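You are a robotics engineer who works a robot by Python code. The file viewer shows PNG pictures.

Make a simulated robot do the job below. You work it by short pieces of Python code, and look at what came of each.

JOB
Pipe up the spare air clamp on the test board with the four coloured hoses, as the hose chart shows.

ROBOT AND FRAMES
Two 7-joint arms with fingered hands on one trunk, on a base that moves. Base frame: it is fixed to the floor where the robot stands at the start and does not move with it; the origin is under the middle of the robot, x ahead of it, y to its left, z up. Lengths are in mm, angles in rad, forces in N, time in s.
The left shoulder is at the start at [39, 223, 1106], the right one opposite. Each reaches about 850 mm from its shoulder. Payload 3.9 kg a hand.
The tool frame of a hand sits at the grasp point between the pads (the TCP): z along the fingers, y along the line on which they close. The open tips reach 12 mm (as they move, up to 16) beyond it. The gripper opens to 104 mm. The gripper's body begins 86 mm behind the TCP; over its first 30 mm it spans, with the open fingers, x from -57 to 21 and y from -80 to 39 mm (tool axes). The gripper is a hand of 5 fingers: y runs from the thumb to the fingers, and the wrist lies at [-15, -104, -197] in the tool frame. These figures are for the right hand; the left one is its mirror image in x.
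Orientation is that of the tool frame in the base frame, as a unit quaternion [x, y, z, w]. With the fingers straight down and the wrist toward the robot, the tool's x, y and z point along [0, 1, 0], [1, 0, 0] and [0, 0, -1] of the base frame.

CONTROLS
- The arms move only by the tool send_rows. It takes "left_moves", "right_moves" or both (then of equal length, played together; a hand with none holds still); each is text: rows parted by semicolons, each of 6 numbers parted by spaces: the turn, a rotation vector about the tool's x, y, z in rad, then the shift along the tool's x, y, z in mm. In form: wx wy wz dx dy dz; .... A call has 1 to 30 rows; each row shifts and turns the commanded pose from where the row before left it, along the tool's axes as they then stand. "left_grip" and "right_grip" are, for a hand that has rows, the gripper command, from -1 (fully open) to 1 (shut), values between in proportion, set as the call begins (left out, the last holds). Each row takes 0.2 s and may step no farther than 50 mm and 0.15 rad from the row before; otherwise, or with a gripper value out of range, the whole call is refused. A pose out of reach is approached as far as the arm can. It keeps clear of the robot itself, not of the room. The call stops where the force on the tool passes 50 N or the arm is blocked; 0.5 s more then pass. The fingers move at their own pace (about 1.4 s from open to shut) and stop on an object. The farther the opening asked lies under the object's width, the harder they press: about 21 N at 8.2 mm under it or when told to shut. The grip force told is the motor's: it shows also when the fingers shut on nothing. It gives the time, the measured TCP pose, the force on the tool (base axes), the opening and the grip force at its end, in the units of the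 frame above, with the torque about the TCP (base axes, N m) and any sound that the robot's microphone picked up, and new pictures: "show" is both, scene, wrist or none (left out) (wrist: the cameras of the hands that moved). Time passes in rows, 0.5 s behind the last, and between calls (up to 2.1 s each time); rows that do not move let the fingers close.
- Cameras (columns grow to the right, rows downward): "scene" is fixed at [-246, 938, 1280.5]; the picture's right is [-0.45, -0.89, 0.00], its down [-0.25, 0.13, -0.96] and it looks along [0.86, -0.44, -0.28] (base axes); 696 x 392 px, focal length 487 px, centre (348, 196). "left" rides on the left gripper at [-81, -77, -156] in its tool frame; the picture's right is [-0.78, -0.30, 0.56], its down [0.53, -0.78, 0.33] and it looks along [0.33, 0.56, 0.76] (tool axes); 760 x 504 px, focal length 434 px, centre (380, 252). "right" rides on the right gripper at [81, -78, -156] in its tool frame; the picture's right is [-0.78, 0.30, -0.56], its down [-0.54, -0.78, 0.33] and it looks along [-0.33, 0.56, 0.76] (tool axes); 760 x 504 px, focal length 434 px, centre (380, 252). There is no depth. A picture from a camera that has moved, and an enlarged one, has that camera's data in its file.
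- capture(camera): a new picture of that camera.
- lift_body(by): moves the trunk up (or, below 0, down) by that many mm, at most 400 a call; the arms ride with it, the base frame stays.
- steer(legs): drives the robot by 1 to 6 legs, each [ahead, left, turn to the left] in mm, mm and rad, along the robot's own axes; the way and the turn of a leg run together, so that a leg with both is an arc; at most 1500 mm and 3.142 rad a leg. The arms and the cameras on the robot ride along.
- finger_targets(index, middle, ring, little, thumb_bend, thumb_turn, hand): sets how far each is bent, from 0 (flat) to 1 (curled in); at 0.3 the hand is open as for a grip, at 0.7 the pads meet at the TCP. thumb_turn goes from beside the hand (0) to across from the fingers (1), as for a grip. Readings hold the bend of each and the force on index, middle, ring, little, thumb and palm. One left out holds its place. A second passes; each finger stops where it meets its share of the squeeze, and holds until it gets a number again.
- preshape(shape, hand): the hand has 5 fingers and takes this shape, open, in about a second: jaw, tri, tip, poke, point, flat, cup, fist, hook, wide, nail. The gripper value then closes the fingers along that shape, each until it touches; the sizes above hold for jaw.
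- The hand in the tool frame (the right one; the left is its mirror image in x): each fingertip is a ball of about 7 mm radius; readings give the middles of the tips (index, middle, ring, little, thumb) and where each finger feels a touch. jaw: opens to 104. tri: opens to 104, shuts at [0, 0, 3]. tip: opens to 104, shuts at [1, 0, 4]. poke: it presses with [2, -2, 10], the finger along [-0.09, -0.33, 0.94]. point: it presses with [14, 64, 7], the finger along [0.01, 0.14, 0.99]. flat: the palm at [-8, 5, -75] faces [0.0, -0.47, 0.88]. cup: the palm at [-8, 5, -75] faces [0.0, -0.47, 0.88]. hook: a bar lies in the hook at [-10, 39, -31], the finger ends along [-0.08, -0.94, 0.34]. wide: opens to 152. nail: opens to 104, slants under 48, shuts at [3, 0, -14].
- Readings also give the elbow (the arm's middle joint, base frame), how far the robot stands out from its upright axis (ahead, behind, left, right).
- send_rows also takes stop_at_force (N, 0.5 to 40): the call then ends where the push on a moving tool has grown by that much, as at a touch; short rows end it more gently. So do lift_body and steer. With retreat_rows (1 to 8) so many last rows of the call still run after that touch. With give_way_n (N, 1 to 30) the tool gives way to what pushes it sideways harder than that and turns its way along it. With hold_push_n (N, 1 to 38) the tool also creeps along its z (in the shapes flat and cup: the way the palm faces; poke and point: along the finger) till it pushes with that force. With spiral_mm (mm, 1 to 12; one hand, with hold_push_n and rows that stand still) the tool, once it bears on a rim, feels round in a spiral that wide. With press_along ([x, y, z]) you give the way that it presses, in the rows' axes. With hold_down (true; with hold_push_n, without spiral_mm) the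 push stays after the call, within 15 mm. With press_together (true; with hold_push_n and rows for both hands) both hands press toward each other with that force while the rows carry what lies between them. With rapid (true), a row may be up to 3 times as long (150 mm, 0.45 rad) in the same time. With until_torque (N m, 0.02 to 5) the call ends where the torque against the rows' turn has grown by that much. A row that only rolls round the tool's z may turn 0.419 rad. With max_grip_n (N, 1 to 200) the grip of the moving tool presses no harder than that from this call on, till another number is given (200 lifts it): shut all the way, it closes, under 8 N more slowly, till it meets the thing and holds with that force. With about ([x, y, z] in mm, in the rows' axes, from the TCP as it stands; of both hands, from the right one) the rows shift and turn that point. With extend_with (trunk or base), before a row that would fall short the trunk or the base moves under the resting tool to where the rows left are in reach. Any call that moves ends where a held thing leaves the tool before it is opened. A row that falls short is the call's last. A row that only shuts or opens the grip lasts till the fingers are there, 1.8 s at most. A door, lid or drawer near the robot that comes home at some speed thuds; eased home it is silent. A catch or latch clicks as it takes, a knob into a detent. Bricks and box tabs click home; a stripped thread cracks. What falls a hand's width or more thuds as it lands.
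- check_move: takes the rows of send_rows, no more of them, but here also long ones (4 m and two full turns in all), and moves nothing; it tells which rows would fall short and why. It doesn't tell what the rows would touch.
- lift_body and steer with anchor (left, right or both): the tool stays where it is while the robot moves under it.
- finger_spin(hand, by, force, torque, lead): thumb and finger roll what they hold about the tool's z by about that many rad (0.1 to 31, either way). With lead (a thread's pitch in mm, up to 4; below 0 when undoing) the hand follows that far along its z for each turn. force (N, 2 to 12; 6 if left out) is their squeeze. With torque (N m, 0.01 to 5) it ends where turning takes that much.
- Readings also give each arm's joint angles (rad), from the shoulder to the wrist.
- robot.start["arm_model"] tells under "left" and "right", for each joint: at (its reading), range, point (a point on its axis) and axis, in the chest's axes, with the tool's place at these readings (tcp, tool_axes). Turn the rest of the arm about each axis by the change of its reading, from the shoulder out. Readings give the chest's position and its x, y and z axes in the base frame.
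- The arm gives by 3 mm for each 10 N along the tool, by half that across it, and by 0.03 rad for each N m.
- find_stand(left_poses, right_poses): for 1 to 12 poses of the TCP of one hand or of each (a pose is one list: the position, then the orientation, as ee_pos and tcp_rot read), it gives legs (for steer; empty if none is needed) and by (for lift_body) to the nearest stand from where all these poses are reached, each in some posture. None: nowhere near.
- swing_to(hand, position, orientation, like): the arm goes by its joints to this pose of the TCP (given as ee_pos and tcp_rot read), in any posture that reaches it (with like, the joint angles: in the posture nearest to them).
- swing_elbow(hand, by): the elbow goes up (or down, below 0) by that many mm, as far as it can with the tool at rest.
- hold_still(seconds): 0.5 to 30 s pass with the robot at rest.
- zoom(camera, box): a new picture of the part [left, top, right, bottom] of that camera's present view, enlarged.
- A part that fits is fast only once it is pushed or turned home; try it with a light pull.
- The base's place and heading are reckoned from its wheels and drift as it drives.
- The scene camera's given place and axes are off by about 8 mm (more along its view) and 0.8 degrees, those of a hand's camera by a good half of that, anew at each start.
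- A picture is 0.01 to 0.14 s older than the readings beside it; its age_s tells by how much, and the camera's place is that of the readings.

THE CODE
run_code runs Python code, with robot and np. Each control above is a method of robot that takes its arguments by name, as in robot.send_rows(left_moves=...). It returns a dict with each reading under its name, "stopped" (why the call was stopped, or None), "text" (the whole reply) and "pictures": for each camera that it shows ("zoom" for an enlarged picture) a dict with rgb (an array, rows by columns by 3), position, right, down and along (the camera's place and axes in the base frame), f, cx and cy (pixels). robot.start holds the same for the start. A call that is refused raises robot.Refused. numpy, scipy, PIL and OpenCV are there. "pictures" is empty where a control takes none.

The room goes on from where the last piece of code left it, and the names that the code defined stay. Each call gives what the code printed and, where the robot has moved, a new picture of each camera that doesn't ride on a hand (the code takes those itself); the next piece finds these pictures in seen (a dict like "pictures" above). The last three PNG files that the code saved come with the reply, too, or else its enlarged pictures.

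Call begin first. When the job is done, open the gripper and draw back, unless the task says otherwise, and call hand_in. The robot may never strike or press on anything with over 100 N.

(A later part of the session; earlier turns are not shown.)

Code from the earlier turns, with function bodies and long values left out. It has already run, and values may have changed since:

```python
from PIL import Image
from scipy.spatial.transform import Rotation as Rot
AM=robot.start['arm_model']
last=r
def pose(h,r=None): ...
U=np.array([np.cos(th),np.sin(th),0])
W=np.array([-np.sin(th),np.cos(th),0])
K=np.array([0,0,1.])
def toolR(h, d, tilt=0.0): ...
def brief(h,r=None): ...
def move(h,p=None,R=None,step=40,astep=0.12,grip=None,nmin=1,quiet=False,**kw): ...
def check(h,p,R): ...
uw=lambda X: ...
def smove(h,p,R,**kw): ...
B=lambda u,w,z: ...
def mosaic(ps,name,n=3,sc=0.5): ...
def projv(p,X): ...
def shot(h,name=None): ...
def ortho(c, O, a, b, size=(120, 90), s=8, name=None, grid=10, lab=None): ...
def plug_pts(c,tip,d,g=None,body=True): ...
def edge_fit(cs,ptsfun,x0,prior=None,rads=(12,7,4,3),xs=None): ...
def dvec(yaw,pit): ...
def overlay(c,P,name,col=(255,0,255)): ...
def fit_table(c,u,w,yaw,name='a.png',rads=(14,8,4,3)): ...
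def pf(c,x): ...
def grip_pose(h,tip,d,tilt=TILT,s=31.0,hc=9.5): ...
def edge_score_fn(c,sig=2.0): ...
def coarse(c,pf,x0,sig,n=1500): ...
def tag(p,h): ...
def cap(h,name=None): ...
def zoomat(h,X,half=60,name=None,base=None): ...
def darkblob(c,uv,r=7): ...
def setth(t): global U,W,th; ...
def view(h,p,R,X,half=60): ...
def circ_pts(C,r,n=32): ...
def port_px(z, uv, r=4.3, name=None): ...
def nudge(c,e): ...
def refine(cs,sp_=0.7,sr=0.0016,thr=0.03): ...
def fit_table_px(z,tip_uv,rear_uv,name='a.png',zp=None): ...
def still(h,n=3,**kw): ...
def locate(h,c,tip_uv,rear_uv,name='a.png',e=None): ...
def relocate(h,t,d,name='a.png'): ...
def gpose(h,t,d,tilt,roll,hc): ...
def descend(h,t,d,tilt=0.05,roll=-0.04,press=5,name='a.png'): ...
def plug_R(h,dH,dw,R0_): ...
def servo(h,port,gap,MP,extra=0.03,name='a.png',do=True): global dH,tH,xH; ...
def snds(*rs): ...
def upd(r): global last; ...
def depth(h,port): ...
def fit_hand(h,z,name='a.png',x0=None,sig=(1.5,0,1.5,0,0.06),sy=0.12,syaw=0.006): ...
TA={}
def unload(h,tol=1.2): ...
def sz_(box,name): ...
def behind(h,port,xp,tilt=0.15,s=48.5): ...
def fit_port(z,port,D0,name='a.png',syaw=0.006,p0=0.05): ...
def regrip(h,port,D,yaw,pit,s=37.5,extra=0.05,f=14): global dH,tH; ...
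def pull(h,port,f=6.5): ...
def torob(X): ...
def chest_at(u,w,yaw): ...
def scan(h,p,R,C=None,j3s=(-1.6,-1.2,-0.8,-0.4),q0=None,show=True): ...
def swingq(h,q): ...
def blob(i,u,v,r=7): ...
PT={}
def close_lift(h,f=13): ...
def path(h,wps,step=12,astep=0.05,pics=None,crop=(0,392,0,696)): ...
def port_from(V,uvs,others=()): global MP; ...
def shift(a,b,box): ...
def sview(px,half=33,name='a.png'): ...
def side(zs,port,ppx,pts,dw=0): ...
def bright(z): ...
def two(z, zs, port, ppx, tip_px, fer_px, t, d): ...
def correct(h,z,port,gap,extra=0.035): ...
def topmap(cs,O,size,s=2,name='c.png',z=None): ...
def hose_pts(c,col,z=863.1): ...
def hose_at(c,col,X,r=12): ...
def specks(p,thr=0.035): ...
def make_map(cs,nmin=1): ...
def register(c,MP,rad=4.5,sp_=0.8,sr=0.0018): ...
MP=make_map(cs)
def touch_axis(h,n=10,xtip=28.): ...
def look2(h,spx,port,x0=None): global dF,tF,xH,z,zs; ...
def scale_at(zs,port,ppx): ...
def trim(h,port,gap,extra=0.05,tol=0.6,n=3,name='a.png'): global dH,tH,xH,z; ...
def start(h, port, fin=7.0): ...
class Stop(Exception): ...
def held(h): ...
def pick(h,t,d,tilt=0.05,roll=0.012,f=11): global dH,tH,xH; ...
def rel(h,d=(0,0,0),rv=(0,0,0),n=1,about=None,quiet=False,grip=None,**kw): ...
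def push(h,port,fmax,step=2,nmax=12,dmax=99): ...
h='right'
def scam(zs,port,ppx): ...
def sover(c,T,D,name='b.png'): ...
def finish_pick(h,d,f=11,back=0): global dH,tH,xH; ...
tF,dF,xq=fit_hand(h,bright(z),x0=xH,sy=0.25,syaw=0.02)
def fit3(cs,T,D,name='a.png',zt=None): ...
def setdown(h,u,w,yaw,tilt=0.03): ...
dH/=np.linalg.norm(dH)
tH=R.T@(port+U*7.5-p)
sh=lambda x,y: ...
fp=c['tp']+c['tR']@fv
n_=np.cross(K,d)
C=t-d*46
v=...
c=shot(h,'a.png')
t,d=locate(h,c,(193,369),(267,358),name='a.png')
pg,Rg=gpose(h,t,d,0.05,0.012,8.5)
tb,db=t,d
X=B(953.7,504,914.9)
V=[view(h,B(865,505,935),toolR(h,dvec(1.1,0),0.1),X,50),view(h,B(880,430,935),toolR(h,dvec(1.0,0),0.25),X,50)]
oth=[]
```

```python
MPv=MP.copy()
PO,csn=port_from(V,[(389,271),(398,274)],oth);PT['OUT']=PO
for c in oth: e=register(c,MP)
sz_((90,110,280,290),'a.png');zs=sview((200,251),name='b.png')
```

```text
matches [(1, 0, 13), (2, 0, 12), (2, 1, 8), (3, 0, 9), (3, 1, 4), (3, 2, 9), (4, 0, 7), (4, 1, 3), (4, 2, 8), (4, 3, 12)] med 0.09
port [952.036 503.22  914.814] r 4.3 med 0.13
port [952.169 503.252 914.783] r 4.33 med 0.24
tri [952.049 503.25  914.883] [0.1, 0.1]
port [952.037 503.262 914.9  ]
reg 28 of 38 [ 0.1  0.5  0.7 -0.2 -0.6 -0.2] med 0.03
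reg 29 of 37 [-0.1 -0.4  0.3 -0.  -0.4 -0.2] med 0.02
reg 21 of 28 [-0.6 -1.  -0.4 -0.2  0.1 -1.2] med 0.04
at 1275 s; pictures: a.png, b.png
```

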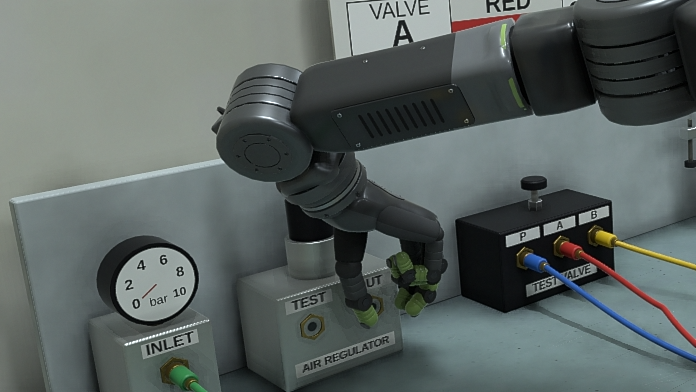

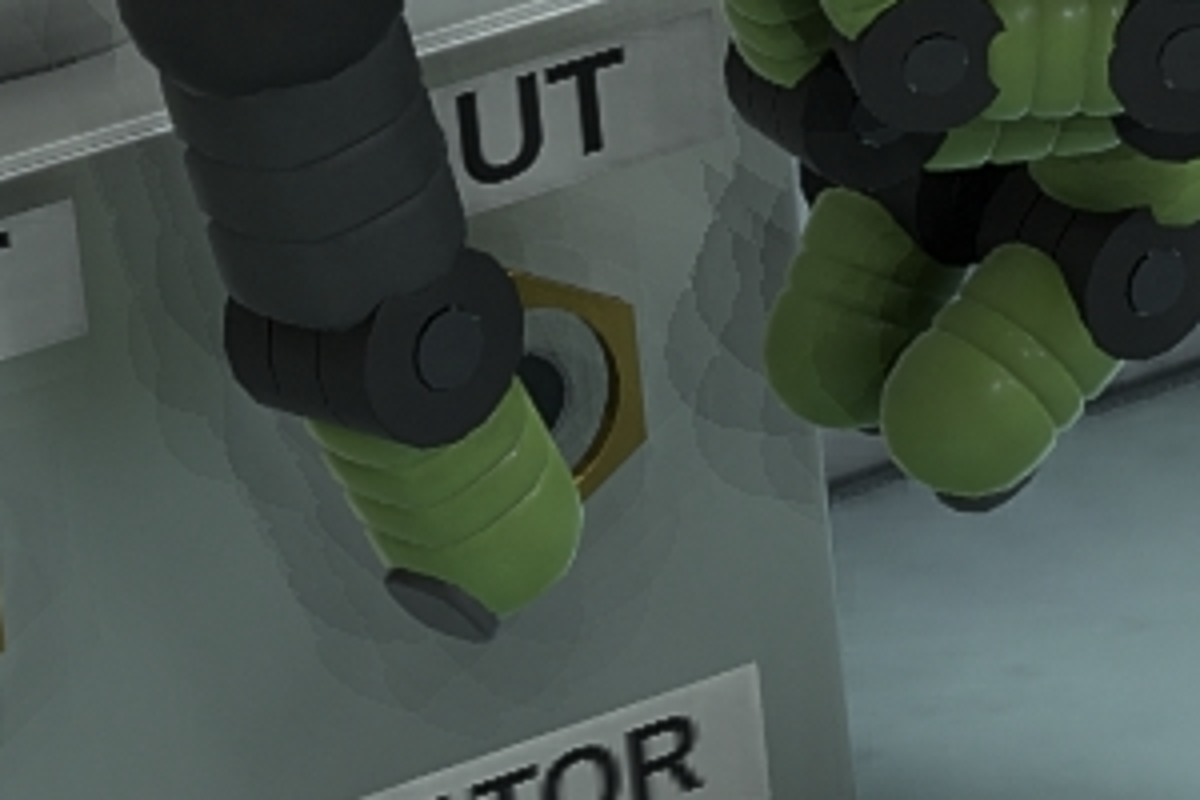

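```python
smove(h,B(860,520,960),toolR(h,dvec(0.6,0),0.08),step=15,astep=0.08,quiet=True)
t,d=tb,db;pg,Rg=gpose(h,t,d,0.05,0.012,8.5)
smove(h,pg+K*60,Rg,step=20,astep=0.08,grip=0.5,quiet=True);upd(robot.hold_still(seconds=0.7))
zs=sview((203,251),name='c.png')
t,d,z=relocate(h,t,d,'b.png')
z=pick(h,t,d)
```

```text
plug [712.829 640.567   2.104   0.036   0.007] score 0.8 med 0.27
plug [711.815 641.11    2.11    0.052   0.006] score 0.73 med 0.38
correct [-2.675  0.874 -7.881] [-0.001  0.002  0.01 ]
right t 1288.1 pos [727.6 615.5 874.5] F [-0.5 -0.  -0.5] w 26.0 ff [0.0, 0.0, 0.1, 0.0, 0.0] 
  NEW stopped in row 10 (right hand) the force on the tool changed by as much as was asked; the commanded pose now lies on the row's line, as far along as the tool got
right t 1290.7 pos [728.7 615.4 873. ] F [-0.   0.2  1.8] w 25.7 ff [0.0, 2.0, 0.1, 0.0, 0.0] stopped in row 10 (right hand): the force on the tool changed by as much as was asked; the commanded pose now lies on the row's line, as far along as the tool got
[None, [-13.2, 17.4, 11.8], None, None, None] [[8.4, 19.6, 3.9], [-8.6, 19.1, 4.4], [-24.7, -6.9, -54.8], [-36.9, -8.6, -62.5], [-0.2, -21.0, 2.3]]
right t 1291.6 pos [728.7 615.  873.1] Fm [ 0.2 -0.5  2.3] w 25.6 ff [0.1, 2.3, 0.1, 0.0, 0.1] [None, [-12.1, 18.1, 11.6], None, None, None] 
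  press 3.14 [0.0, 3.1, 0.1, 0.1, 0.0, 0.1]
  press 4.02 [0.1, 3.9, 0.0, 0.0, 0.1, 0.1]
  press 5.83 [0.1, 6.2, 0.0, 0.0, 0.0, 0.1]
right t 1297.4 pos [728.1 616.3 872.2] Fm [1.  0.5 5. ] w 12.8 ff [4.1, 6.2, 0.0, 0.1, 7.4] [[7.8, 10.0, 5.1], [-10.9, 10.0, 7.3], None, None, [1.9, -7.5, 3.9]] 
right t 1298.3 pos [727.9 616.5 872.3] Fm [1.2 0.5 4.5] w 11.7 ff [7.0, 7.4, 0.0, 0.0, 9.7] [[7.0, 10.0, 5.8], [-10.7, 8.6, 7.2], None, None, [-0.5, -6.9, 3.4]] 
right t 1300.4 pos [727.  615.6 876.8] Fm [ 0.  -0.1 -0.6] w 11.6 ff [5.5, 4.4, 0.1, 0.1, 9.9] [[9.3, 7.7, 4.0], [-8.9, 8.2, 3.1], None, None, [-0.2, -7.7, 3.0]] 
[[9.4, 13.0, 4.7], [-9.4, 12.7, 3.3], [-24.4, -4.1, -64.9], [-37.4, -5.3, -70.2], [-0.1, -12.2, 3.5]]
touch [[8.7, 8.2, 4.0], [-8.9, 7.9, 3.0], [0.4, -7.0, 3.2]] y 0.51 yaw 0.006 pen 0.08 z 3.4
in hand [-1.012 -1.006  1.413 -0.014  0.019] score 0.58 med 0.12 tip [29.979 -1.447  2.007]
in hand [-1.487 -0.428  2.488 -0.016  0.021] score 0.57 med 0.2 tip [29.503 -0.92   3.133]
at 1304 s; pictures: scene, c.png, b.png, a.png
```

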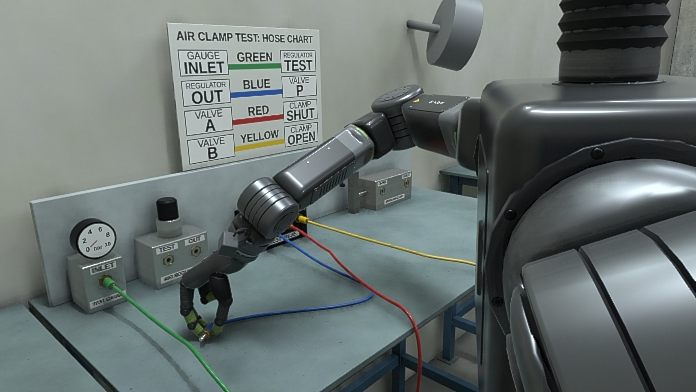

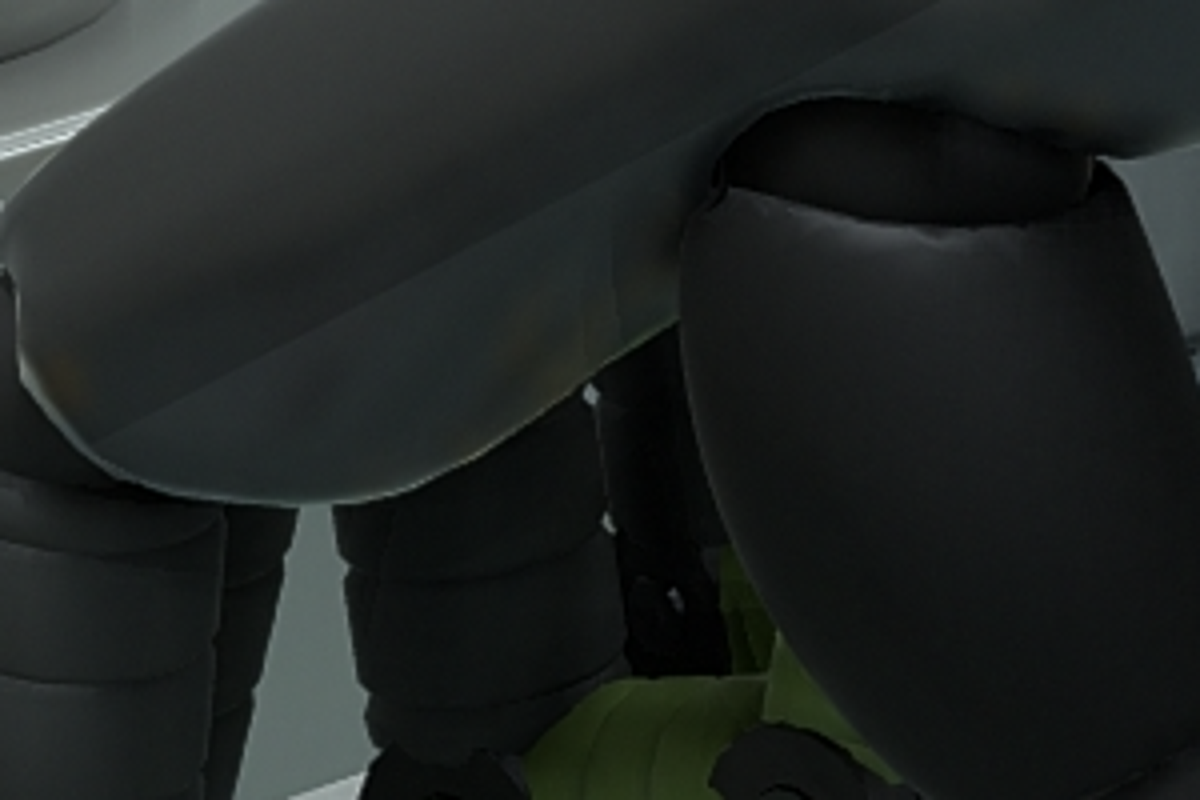

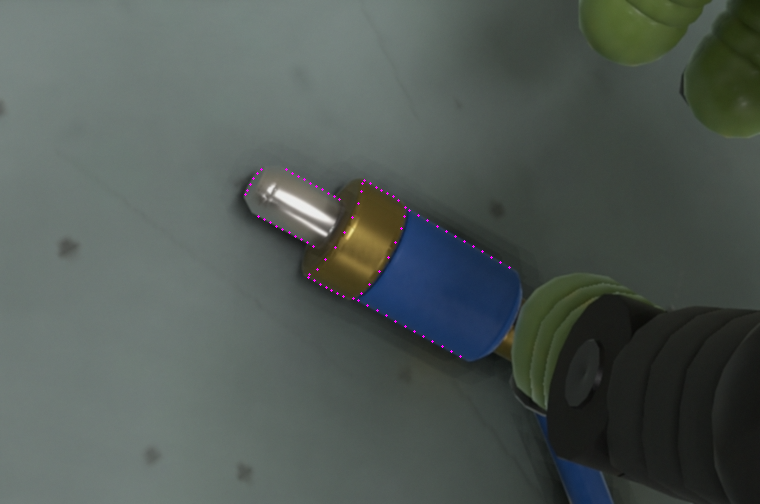

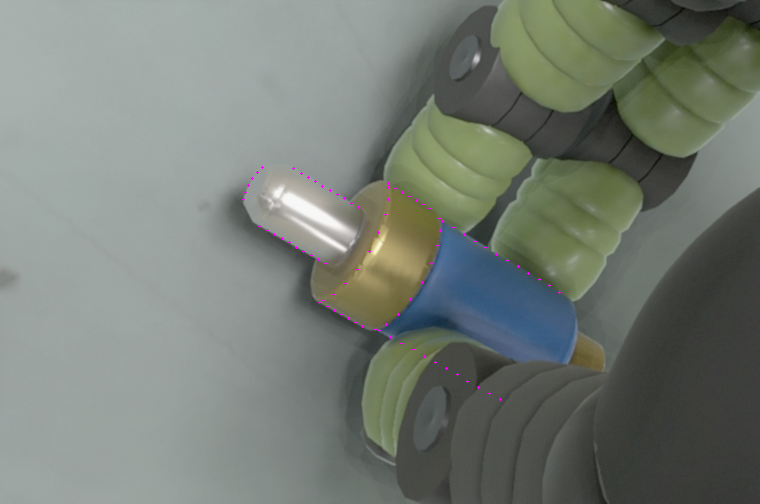

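```python
port=PT['OUT'];spx=(203,251)
zs0=sview(spx,name='d.png')
path(h,[(750,590,915,1.8,0.06),(820,545,930,1.1,0.06)],step=16,astep=0.09,crop=(0,392,50,500),pics='d.png');held(h)
Rn=plug_R(h,dH,dvec(0.6,0.06),toolR(h,dvec(0.6,0),0.08));pn=port-U*24-W*4-Rn@tH
smove(h,pn,Rn,step=12,astep=0.07)
TA[h]=touch_axis(h,n=3,xtip=29.5)
look2(h,spx,port)
Image.fromarray(zs0['rgb'][96:296,198:498]).resize((1200,800),Image.BICUBIC).save('c.png')
```

```text
right t 1307.2 pos [570.8, 803.4, 930.3] F [0.1, 1.1, -0.4] w 10.7 g 11.2 ff [4.8, 4.5, 0.0, 0.0, 9.3, 0.0] q [1.691, 0.956, -1.894, 1.782, 0.922, -1.466, 1.948] stop: None
right t 1309.9 pos [672.0, 772.3, 915.0] F [1.0, -0.9, 0.5] w 10.7 g 11.0 ff [4.7, 4.8, 0.0, 0.0, 9.3, 0.0] q [1.606, 0.857, -1.84, 1.307, 1.025, -1.527, 2.07] stop: None
touch [[9.3, 8.1, 4.1], [-10.0, 8.4, 3.2], [0.6, -7.1, 2.7]] y 0.52 yaw -0.034 pen 0.17 z 3.3
reg 6 of 37 [-1.4 -0.2  0.5 -0.4 -0.1 -0.6] med 0.14
in hand [-1.668 -0.116  3.164 -0.04   0.011] score 0.65 med 0.22 tip [29.305 -1.362  3.497]
one-view tip [-24.232  -4.072  -1.612] dir [0.808 0.585 0.066] tilt 0.063
at 1313 s; pictures: scene, b.png, a.png, c.png
```

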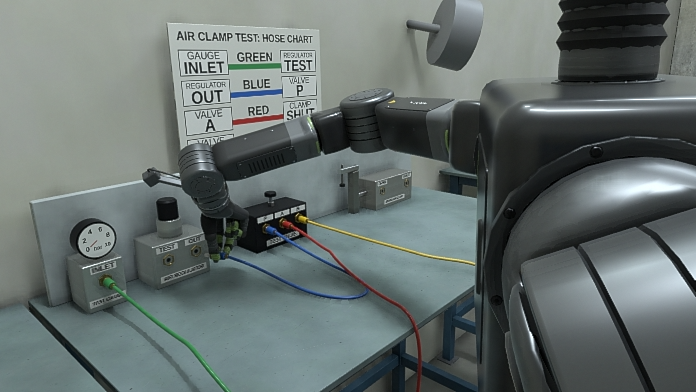

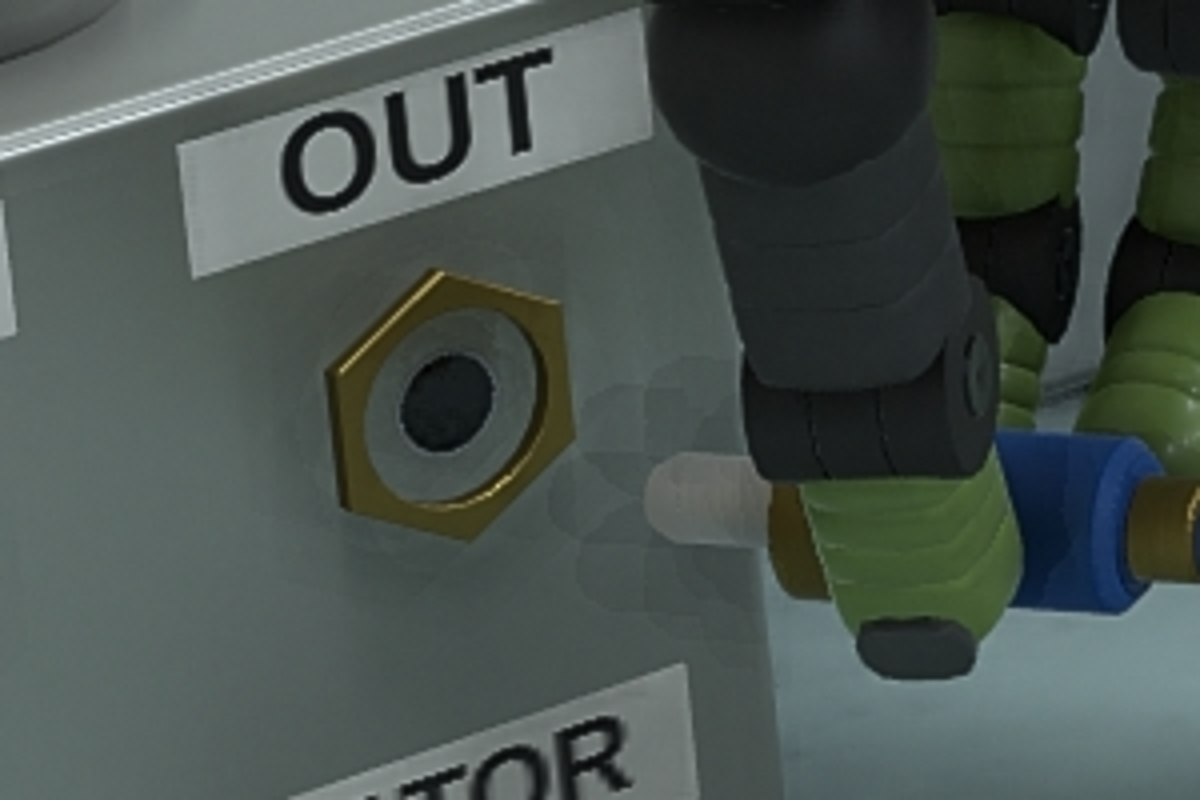

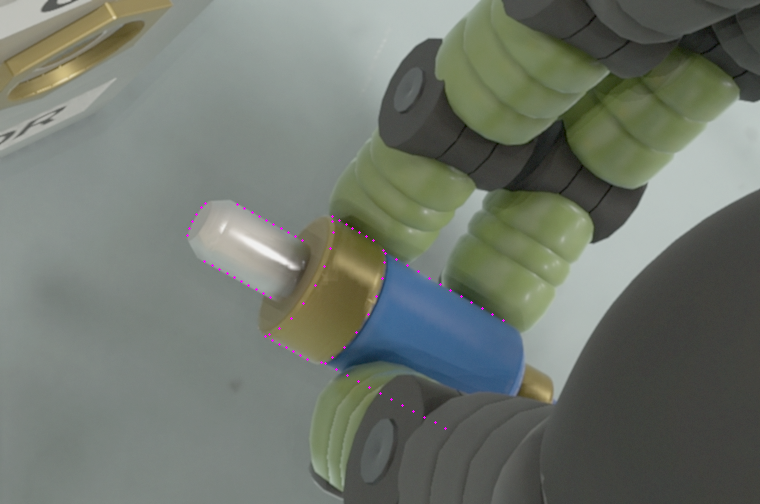

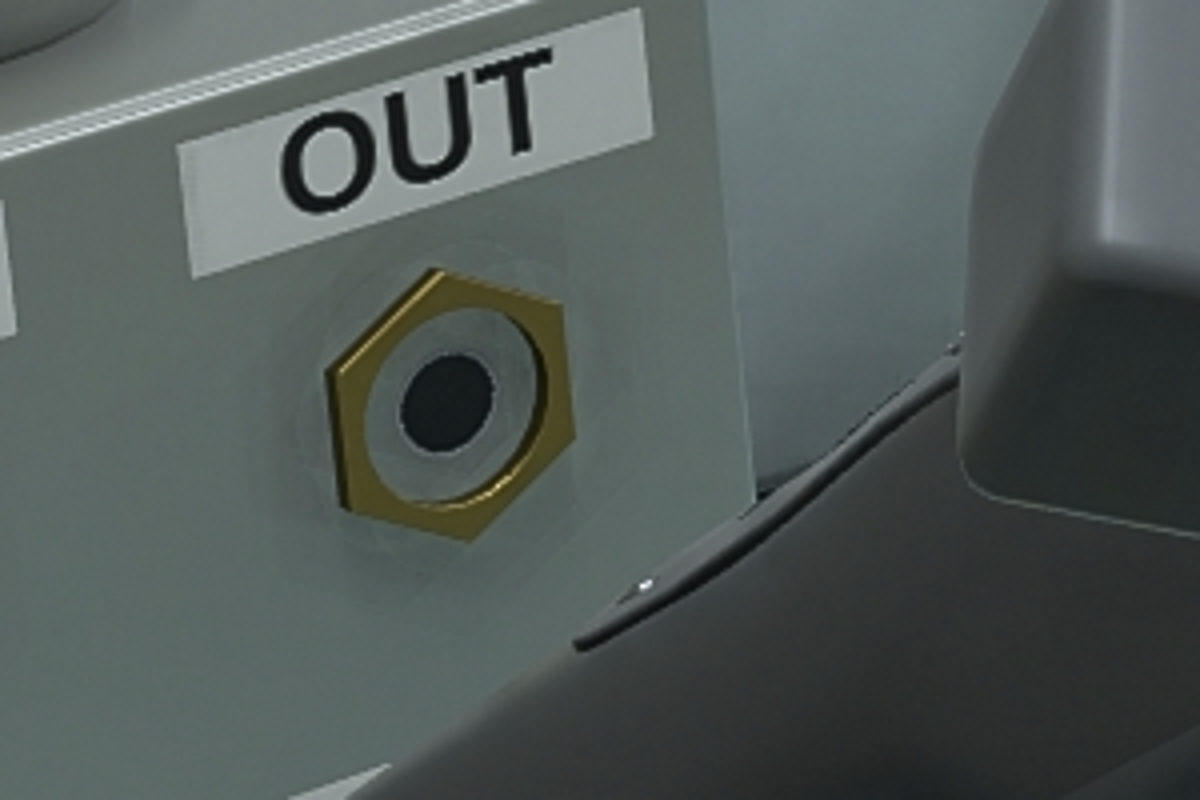

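```python
t2,d2=two(z,zs,port,(448,402),(657,497),(1200,531),tF,dF)
sc=scam(zs,port,(448,402));sover(sc,z['tp']+z['tR']@t2,z['tR']@d2,'a.png')
```

```text
two-view tip [-24.106  -5.168  -3.607] dir [ 0.838  0.544 -0.038] tool [28.651 -0.378  5.446] [0.993 0.011 0.115]
ferrule px [1187.  516.] tip px [661. 500.]
at 1313 s; pictures: a.png
```

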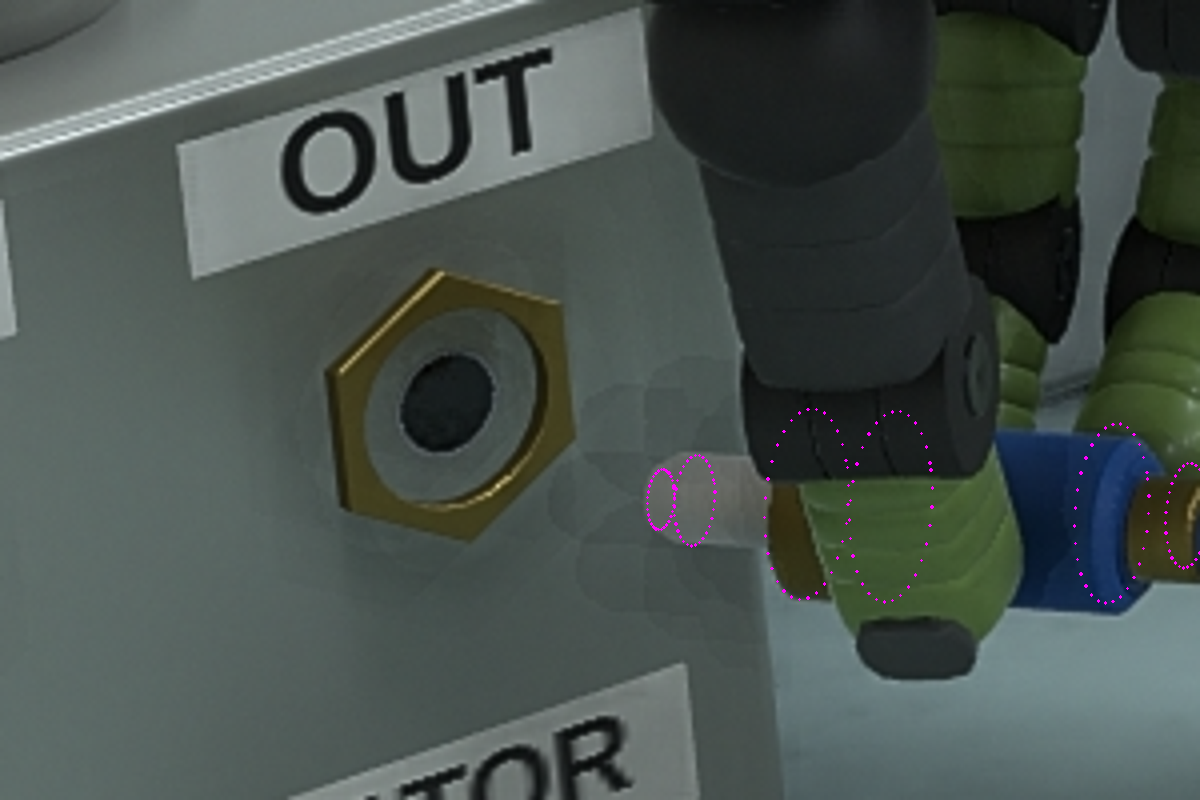

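```python
tH=np.array([28.9,-0.75,4.7]);dH=np.array([1,-0.012,0.06]);dH/=np.linalg.norm(dH)
Rn=plug_R(h,dH,dvec(0.007,0.04),toolR(h,dvec(0.02,0),0.1));smove(h,port-U*16-Rn@tH,Rn,step=8,astep=0.07,quiet=True)
upd(robot.hold_still(seconds=0.5));c=shot(h);z=nudge(c,register(c,MP))
correct(h,z,port,5,extra=0.04);trim(h,port,5);held(h)
rel(h,U*3,n=2,quiet=True)
ok=start(h,port);print(ok,last['right_touch'])
zs=sview(spx,name='b.png');c=shot(h,'a.png')
```

```text
reg 16 of 36 [-1.2 -1.1 -1.3 -0.3 -0.5 -0.2] med 0.17
err [10.696 -0.103 -0.419] rv [ 0.    -0.001 -0.012]
right t 1318.3 pos [917.2 503.4 915.2] F [-0.9  0.2 -0.7] w 10.8 ff [5.5, 4.0, 0.1, 0.1, 9.3] 
reg 11 of 39 [-0.7 -0.2  1.9  0.4  0.   1. ] med 0.13
   trim err [0.5 0.  0.5] dir [0.999 0.004 0.037]
  depth -1.1 F [ 0.  -0.2 -0.4] ff [5.3, 4.1, 0.1, 0.0, 9.4] 
  depth 0.4 F [-0.1 -0.2 -0.3] ff [5.2, 4.2, 0.0, 0.1, 9.4] 
  depth 3.3 F [-0.3 -0.2 -0.6] ff [5.0, 4.2, 0.0, 0.1, 9.3] 
  depth 3.0 F [-1.7 -0.4 -0.4] ff [5.1, 4.5, 0.0, 0.1, 9.2] 
  depth 4.3 F [-4.  -0.5 -0.5] ff [5.4, 4.3, 0.1, 0.1, 9.2] 
True [[8.7, 8.2, 3.6], [-8.9, 8.0, 3.7], None, None, [-0.7, -6.6, 2.9]]
at 1327 s; pictures: scene, b.png, a.png
```

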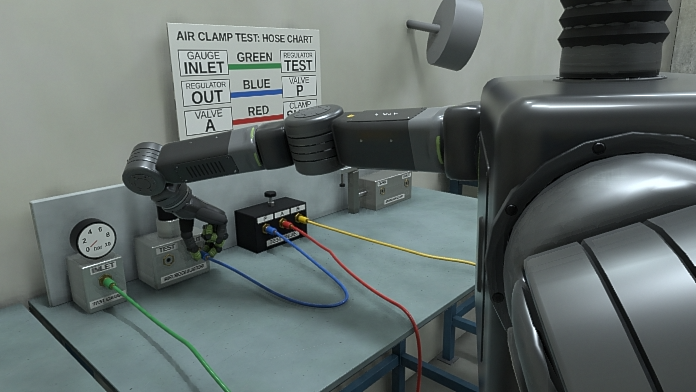

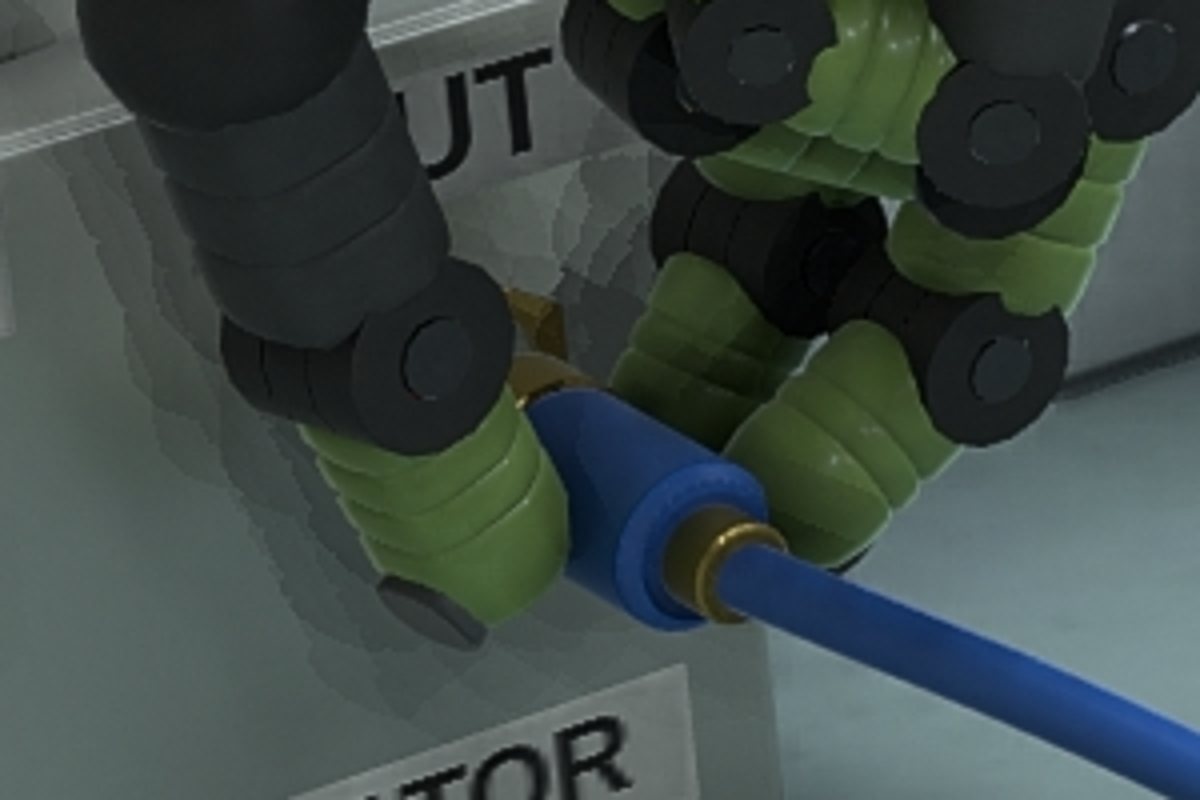

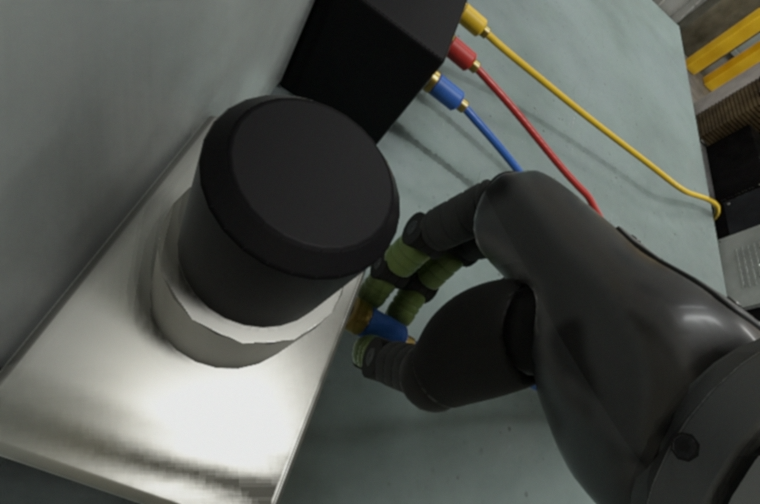

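```python
still(h,4,grip=1,max_grip_n=200)
ok=push(h,port,8.5,step=1.8,nmax=6,dmax=11);print(ok,last['right_touch'])
zs=sview(spx,name='a.png')
```

```text
right t 1328.2 pos [927.1 502.4 917.1] Fm [-3.5 -0.4 -0.6] w 9.3 ff [9.8, 9.3, 0.0, 0.0, 19.1] [[9.1, 7.8, 3.7], [-9.7, 7.9, 2.9], None, None, [0.3, -7.4, 3.4]] 
  depth 6.0 F [-4.9  0.1 -0.3] ff [9.9, 9.4, 0.1, 0.0, 19.2, 0.1] T [ 0.02  0.   -0.01] [] 
  depth 8.1 F [-5.5 -0.2  0. ] ff [10.9, 9.2, 0.1, 0.0, 20.1, 0.0] T [ 0.   -0.02  0.  ] [] 
  depth 7.9 F [-6.8  0.3 -0.5] ff [10.8, 9.1, 0.0, 0.0, 20.1, 0.0] T [0.01 0.02 0.02] [] 
  depth 8.5 F [-9.8 -0.2 -0.4] ff [10.9, 9.4, 0.0, 0.0, 20.1, 0.0] T [ 0.01  0.06 -0.02] [] 
False [[8.7, 7.8, 2.8], [-9.8, 7.9, 3.4], None, None, [-0.9, -7.0, 2.8]]
at 1333 s; pictures: scene, a.png
```

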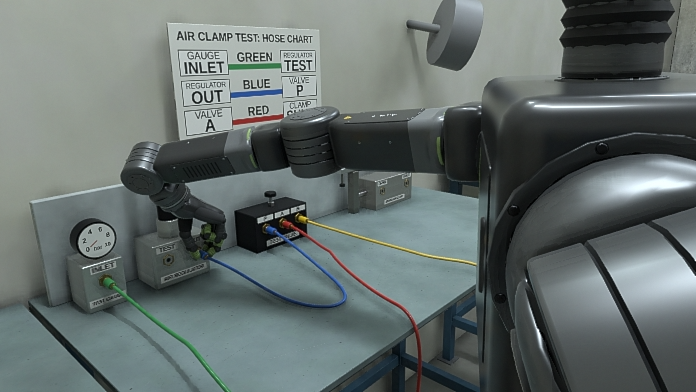

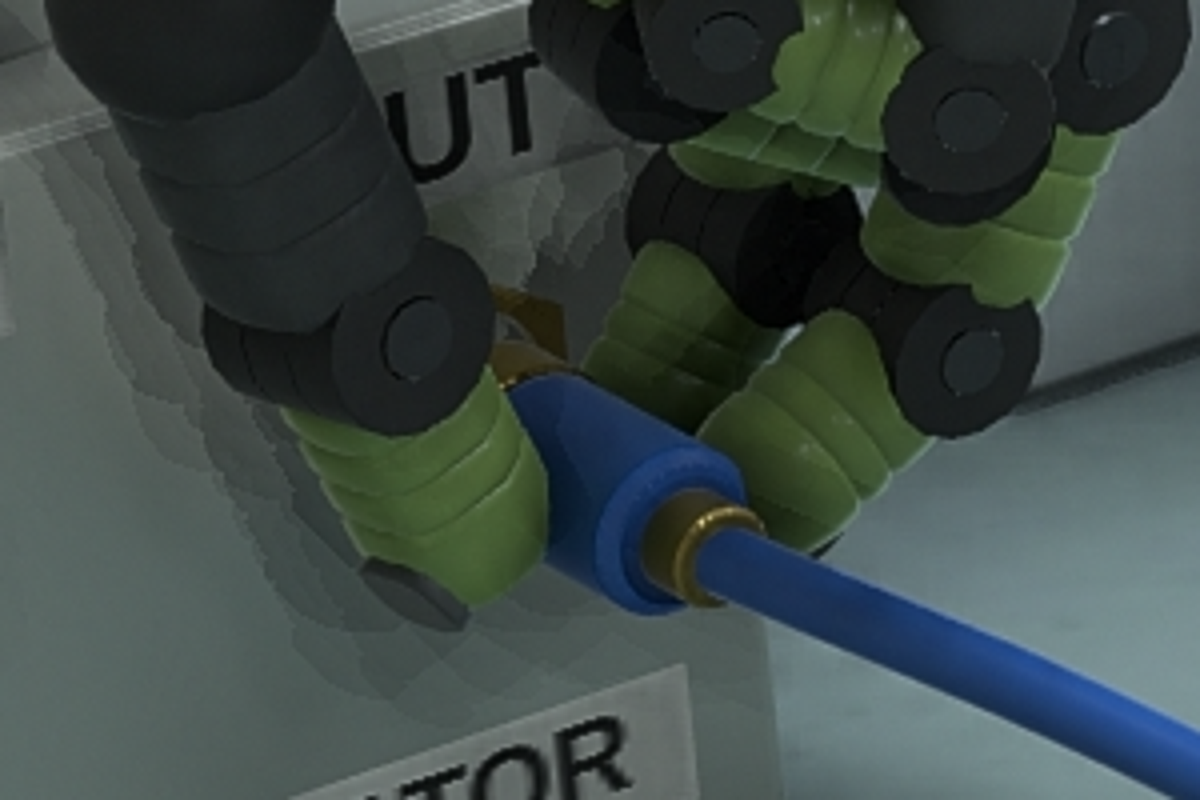

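```python
ok=push(h,port,11.5,step=1.6,nmax=2,dmax=12)
def backoff(h,port,spx,yaw=-0.03,s=30.4,dw=-0.5):
    global zs,z
    sg=1 if h=='right' else -1
    unload(h);still(h,4,grip=0.6)
    Rr=toolR(h,dvec(sg*yaw,0),0.088);tgt=port-U*s+W*dw*sg+K*1.4
    smove(h,tgt,Rr,step=3.5,astep=0.03,quiet=True);upd(robot.hold_still(seconds=0.5))
    c=shot(h);e=register(c,MP);dd=tgt-(nudge(c,e)['tp']+pose(h)[0])/2;print('dd',uw(dd))
    if np.linalg.norm(dd)>0.6: rel(h,dd,n=2,quiet=True);upd(robot.hold_still(seconds=0.5))
    zs=sview(spx,name='b.png')
    c=shot(h);e=register(c,MP);z=nudge(zoomat(h,pose(h)[0]+U*12,65,None,c),e);print(uw(z['tp']-port))
    overlay(bright(z),plug_pts(z,port+U*8.3,dvec(0,0.04))[0],'c.png')
backoff(h,port,spx)
```

```text
depth 10.2 F [-11.5  -0.2  -0.2] ff [9.9, 10.5, 0.1, 0.0, 19.7, 0.1] T [ 0.02  0.02 -0.02] [] 
unloaded [0.5 1.  1.1] [930.794 504.488 917.7  ]
right t 1341.9 pos [930.7 502.7 917. ] Fm [0.1 0.2 0.6] w 21.2 ff [0.0, 0.0, 0.1, 0.0, 0.1] None 
reg 11 of 38 [ 0.  -0.3  0.3 -0.4 -0.3  1.7] med 0.1
dd [ 0.226 -0.051  0.969]
reg 11 of 40 [-0.6 -0.7  0.5  0.5  0.3  0.8] med 0.11
[-29.507  -0.906   1.731]
at 1345 s; pictures: scene, b.png, c.png
```

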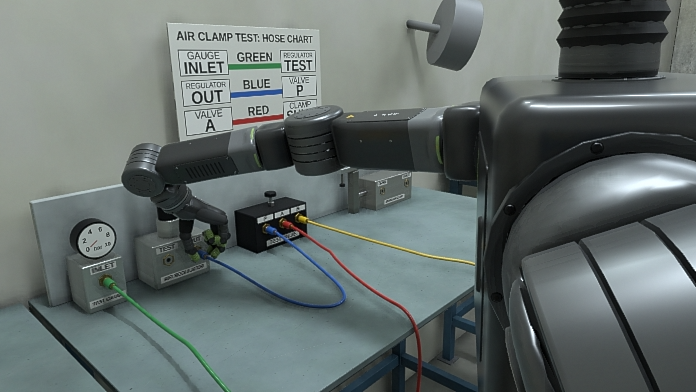

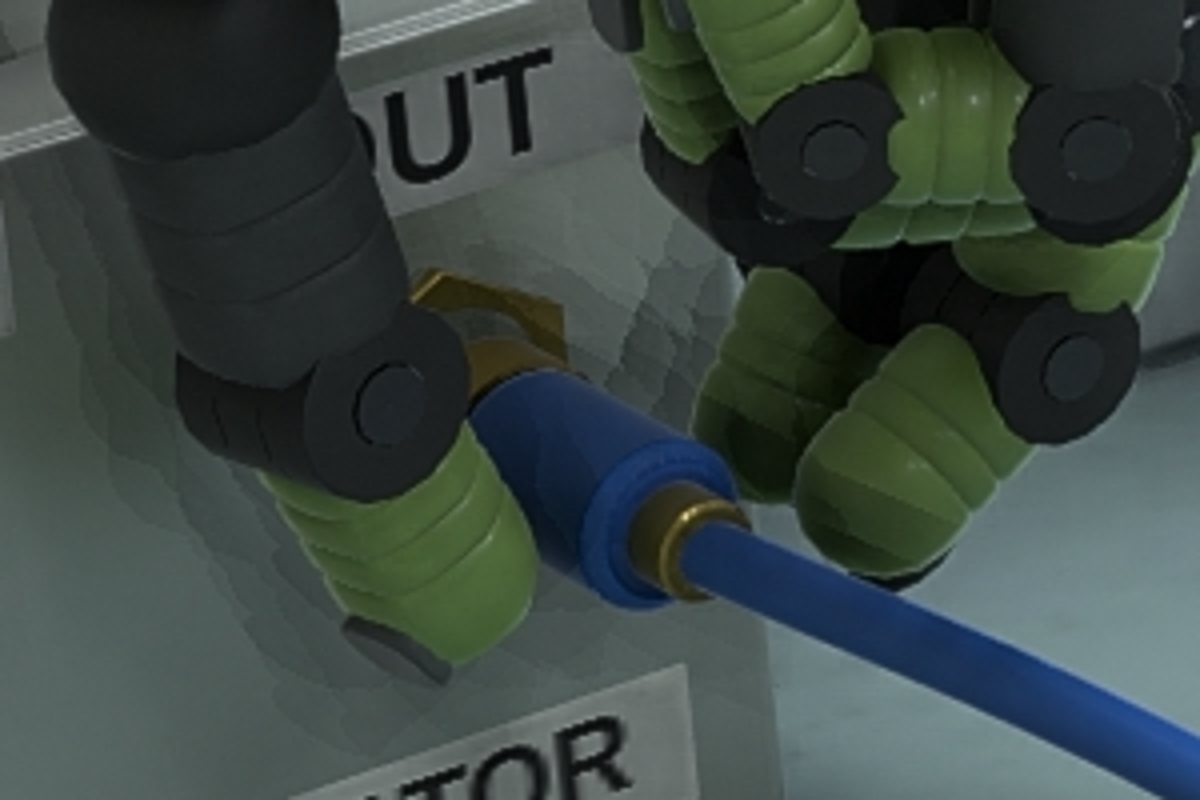

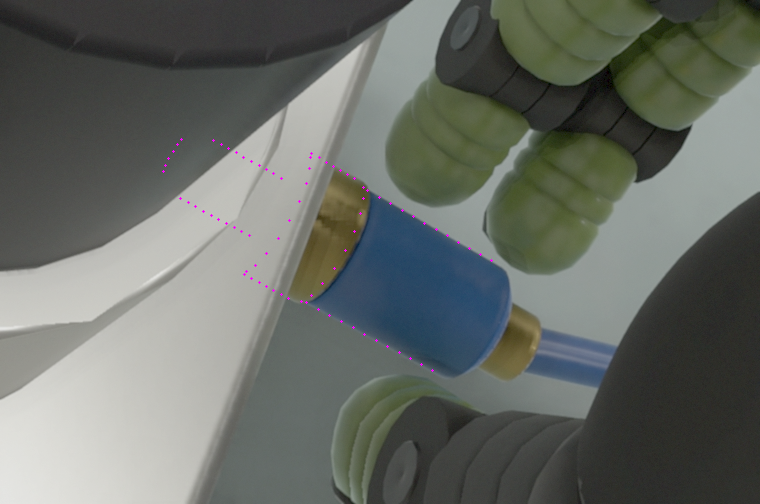

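```python
def final(h,port,spx,dd=(0,0,0)):
    global tH,zs
    if np.linalg.norm(dd)>0: rel(h,dd,n=2,quiet=True)
    still(h,6,grip=1,max_grip_n=14)
    still(h,4,grip=1,max_grip_n=200);print(last[h+'_fingertips'])
    p,R=pose(h);tH=R.T@(port+U*7.5-p)
    ok=push(h,port,23,step=2,nmax=11,dmax=16)
    print(ok,last.get(h+'_touch'),uw(pose(h)[0]-port));zs=sview(spx,name='a.png')
    if ok:
        unload(h);pull(h,port);unload(h);still(h,4,grip=0.58);p,R=pose(h)
        move(h,p+K*25-U*4,R,step=6,quiet=True);move(h,p+K*110-U*70,R,step=20,grip=0.5);zs=sview(spx,name='b.png')
    return ok
ok=final(h,port,spx,-U*1.3-K*0.3)
```

```text
right t 1347.6 pos [922.  502.1 917.3] Fm [-0.2 -0.4  0.2] w 7.4 ff [8.7, 5.5, 0.0, 0.0, 14.5] [[8.6, 6.3, 3.9], [-8.5, 3.6, 4.0], None, None, [0.6, -8.5, 2.5]] 
right t 1348.7 pos [921.2 501.7 917.4] Fm [-0.4 -0.5  0.2] w 5.4 ff [12.5, 7.9, 0.1, 0.1, 20.3] [[10.6, 6.5, 3.6], [-9.0, 4.4, 4.0], None, None, [-0.2, -8.3, 3.5]] 
[[11.2, 9.8, 4.0], [-10.3, 8.8, 4.7], [-24.9, -4.3, -65.7], [-36.2, -5.1, -69.6], [-0.5, -12.9, 3.5]]
  depth 7.9 F [-3.  -1.3  0.7] ff [12.3, 8.3, 0.0, 0.1, 20.6, 0.0] T [-0.02  0.04 -0.04] [] 
  depth 9.3 F [-6.6 -1.7  0.9] ff [12.5, 8.4, 0.0, 0.0, 20.7, 0.0] T [-0.04  0.   -0.07] [] 
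  depth 10.5 F [-8.4 -3.   0.6] ff [13.1, 8.7, 0.1, 0.0, 20.3, 0.1] T [-0.01 -0.01 -0.09] [] 
  depth 11.9 F [-11.5  -2.8   0.4] ff [12.4, 10.2, 0.0, 0.0, 20.3, 0.0] T [ 0.02  0.08 -0.08] [] 
  depth 13.2 F [-14.1  -4.    0.8] ff [12.4, 12.2, 0.0, 0.0, 20.1, 0.0] T [ 0.02  0.05 -0.15] [] 
  depth 12.2 F [-16.6  -3.4   0.4] ff [12.2, 13.3, 0.0, 0.1, 20.2, 0.1] T [-0.02  0.04 -0.13] [] 
  NEW heard snap
  depth 16.6 F [-13.4  -2.7   1.1] ff [12.0, 13.2, 0.1, 0.0, 20.1, 0.0] T [-0.04  0.04 -0.09] ['heard: snap'] 
True [[10.3, 5.8, 3.5], [-9.2, 6.2, 3.7], None, None, [-4.6, -7.3, 2.6]] [-21.696  -1.92    2.2  ]
unloaded [-0.9 -2.5  2.5] [928.077 502.421 917.5  ]
  pull depth 13.9 [ 2.8 -2.   2.1] []
  pull depth 13.6 [ 5.  -2.3  1.4] []
  pull depth 13.3 [ 7.  -1.8  2.6] []
unloaded [-1.1 -0.4  1.9] [927.654 502.155 916.6  ]
right t 1373.4 pos [929.  502.2 915.9] Fm [-0.2 -0.1  0.5] w 22.8 ff [0.0, 0.0, 0.0, 0.0, 0.1] None 
right t 1376.8 pos [623.6, 777.2, 1023.5] F [-0.7, -0.3, -0.2] w 26.3 g 0.1 ff [0.0, 0.0, 0.0, 0.0, 0.0, 0.1] q [1.836, 0.689, -1.923, 1.176, 1.384, -1.958, 2.524] stop: None
at 1377 s; pictures: scene, a.png, b.png
```

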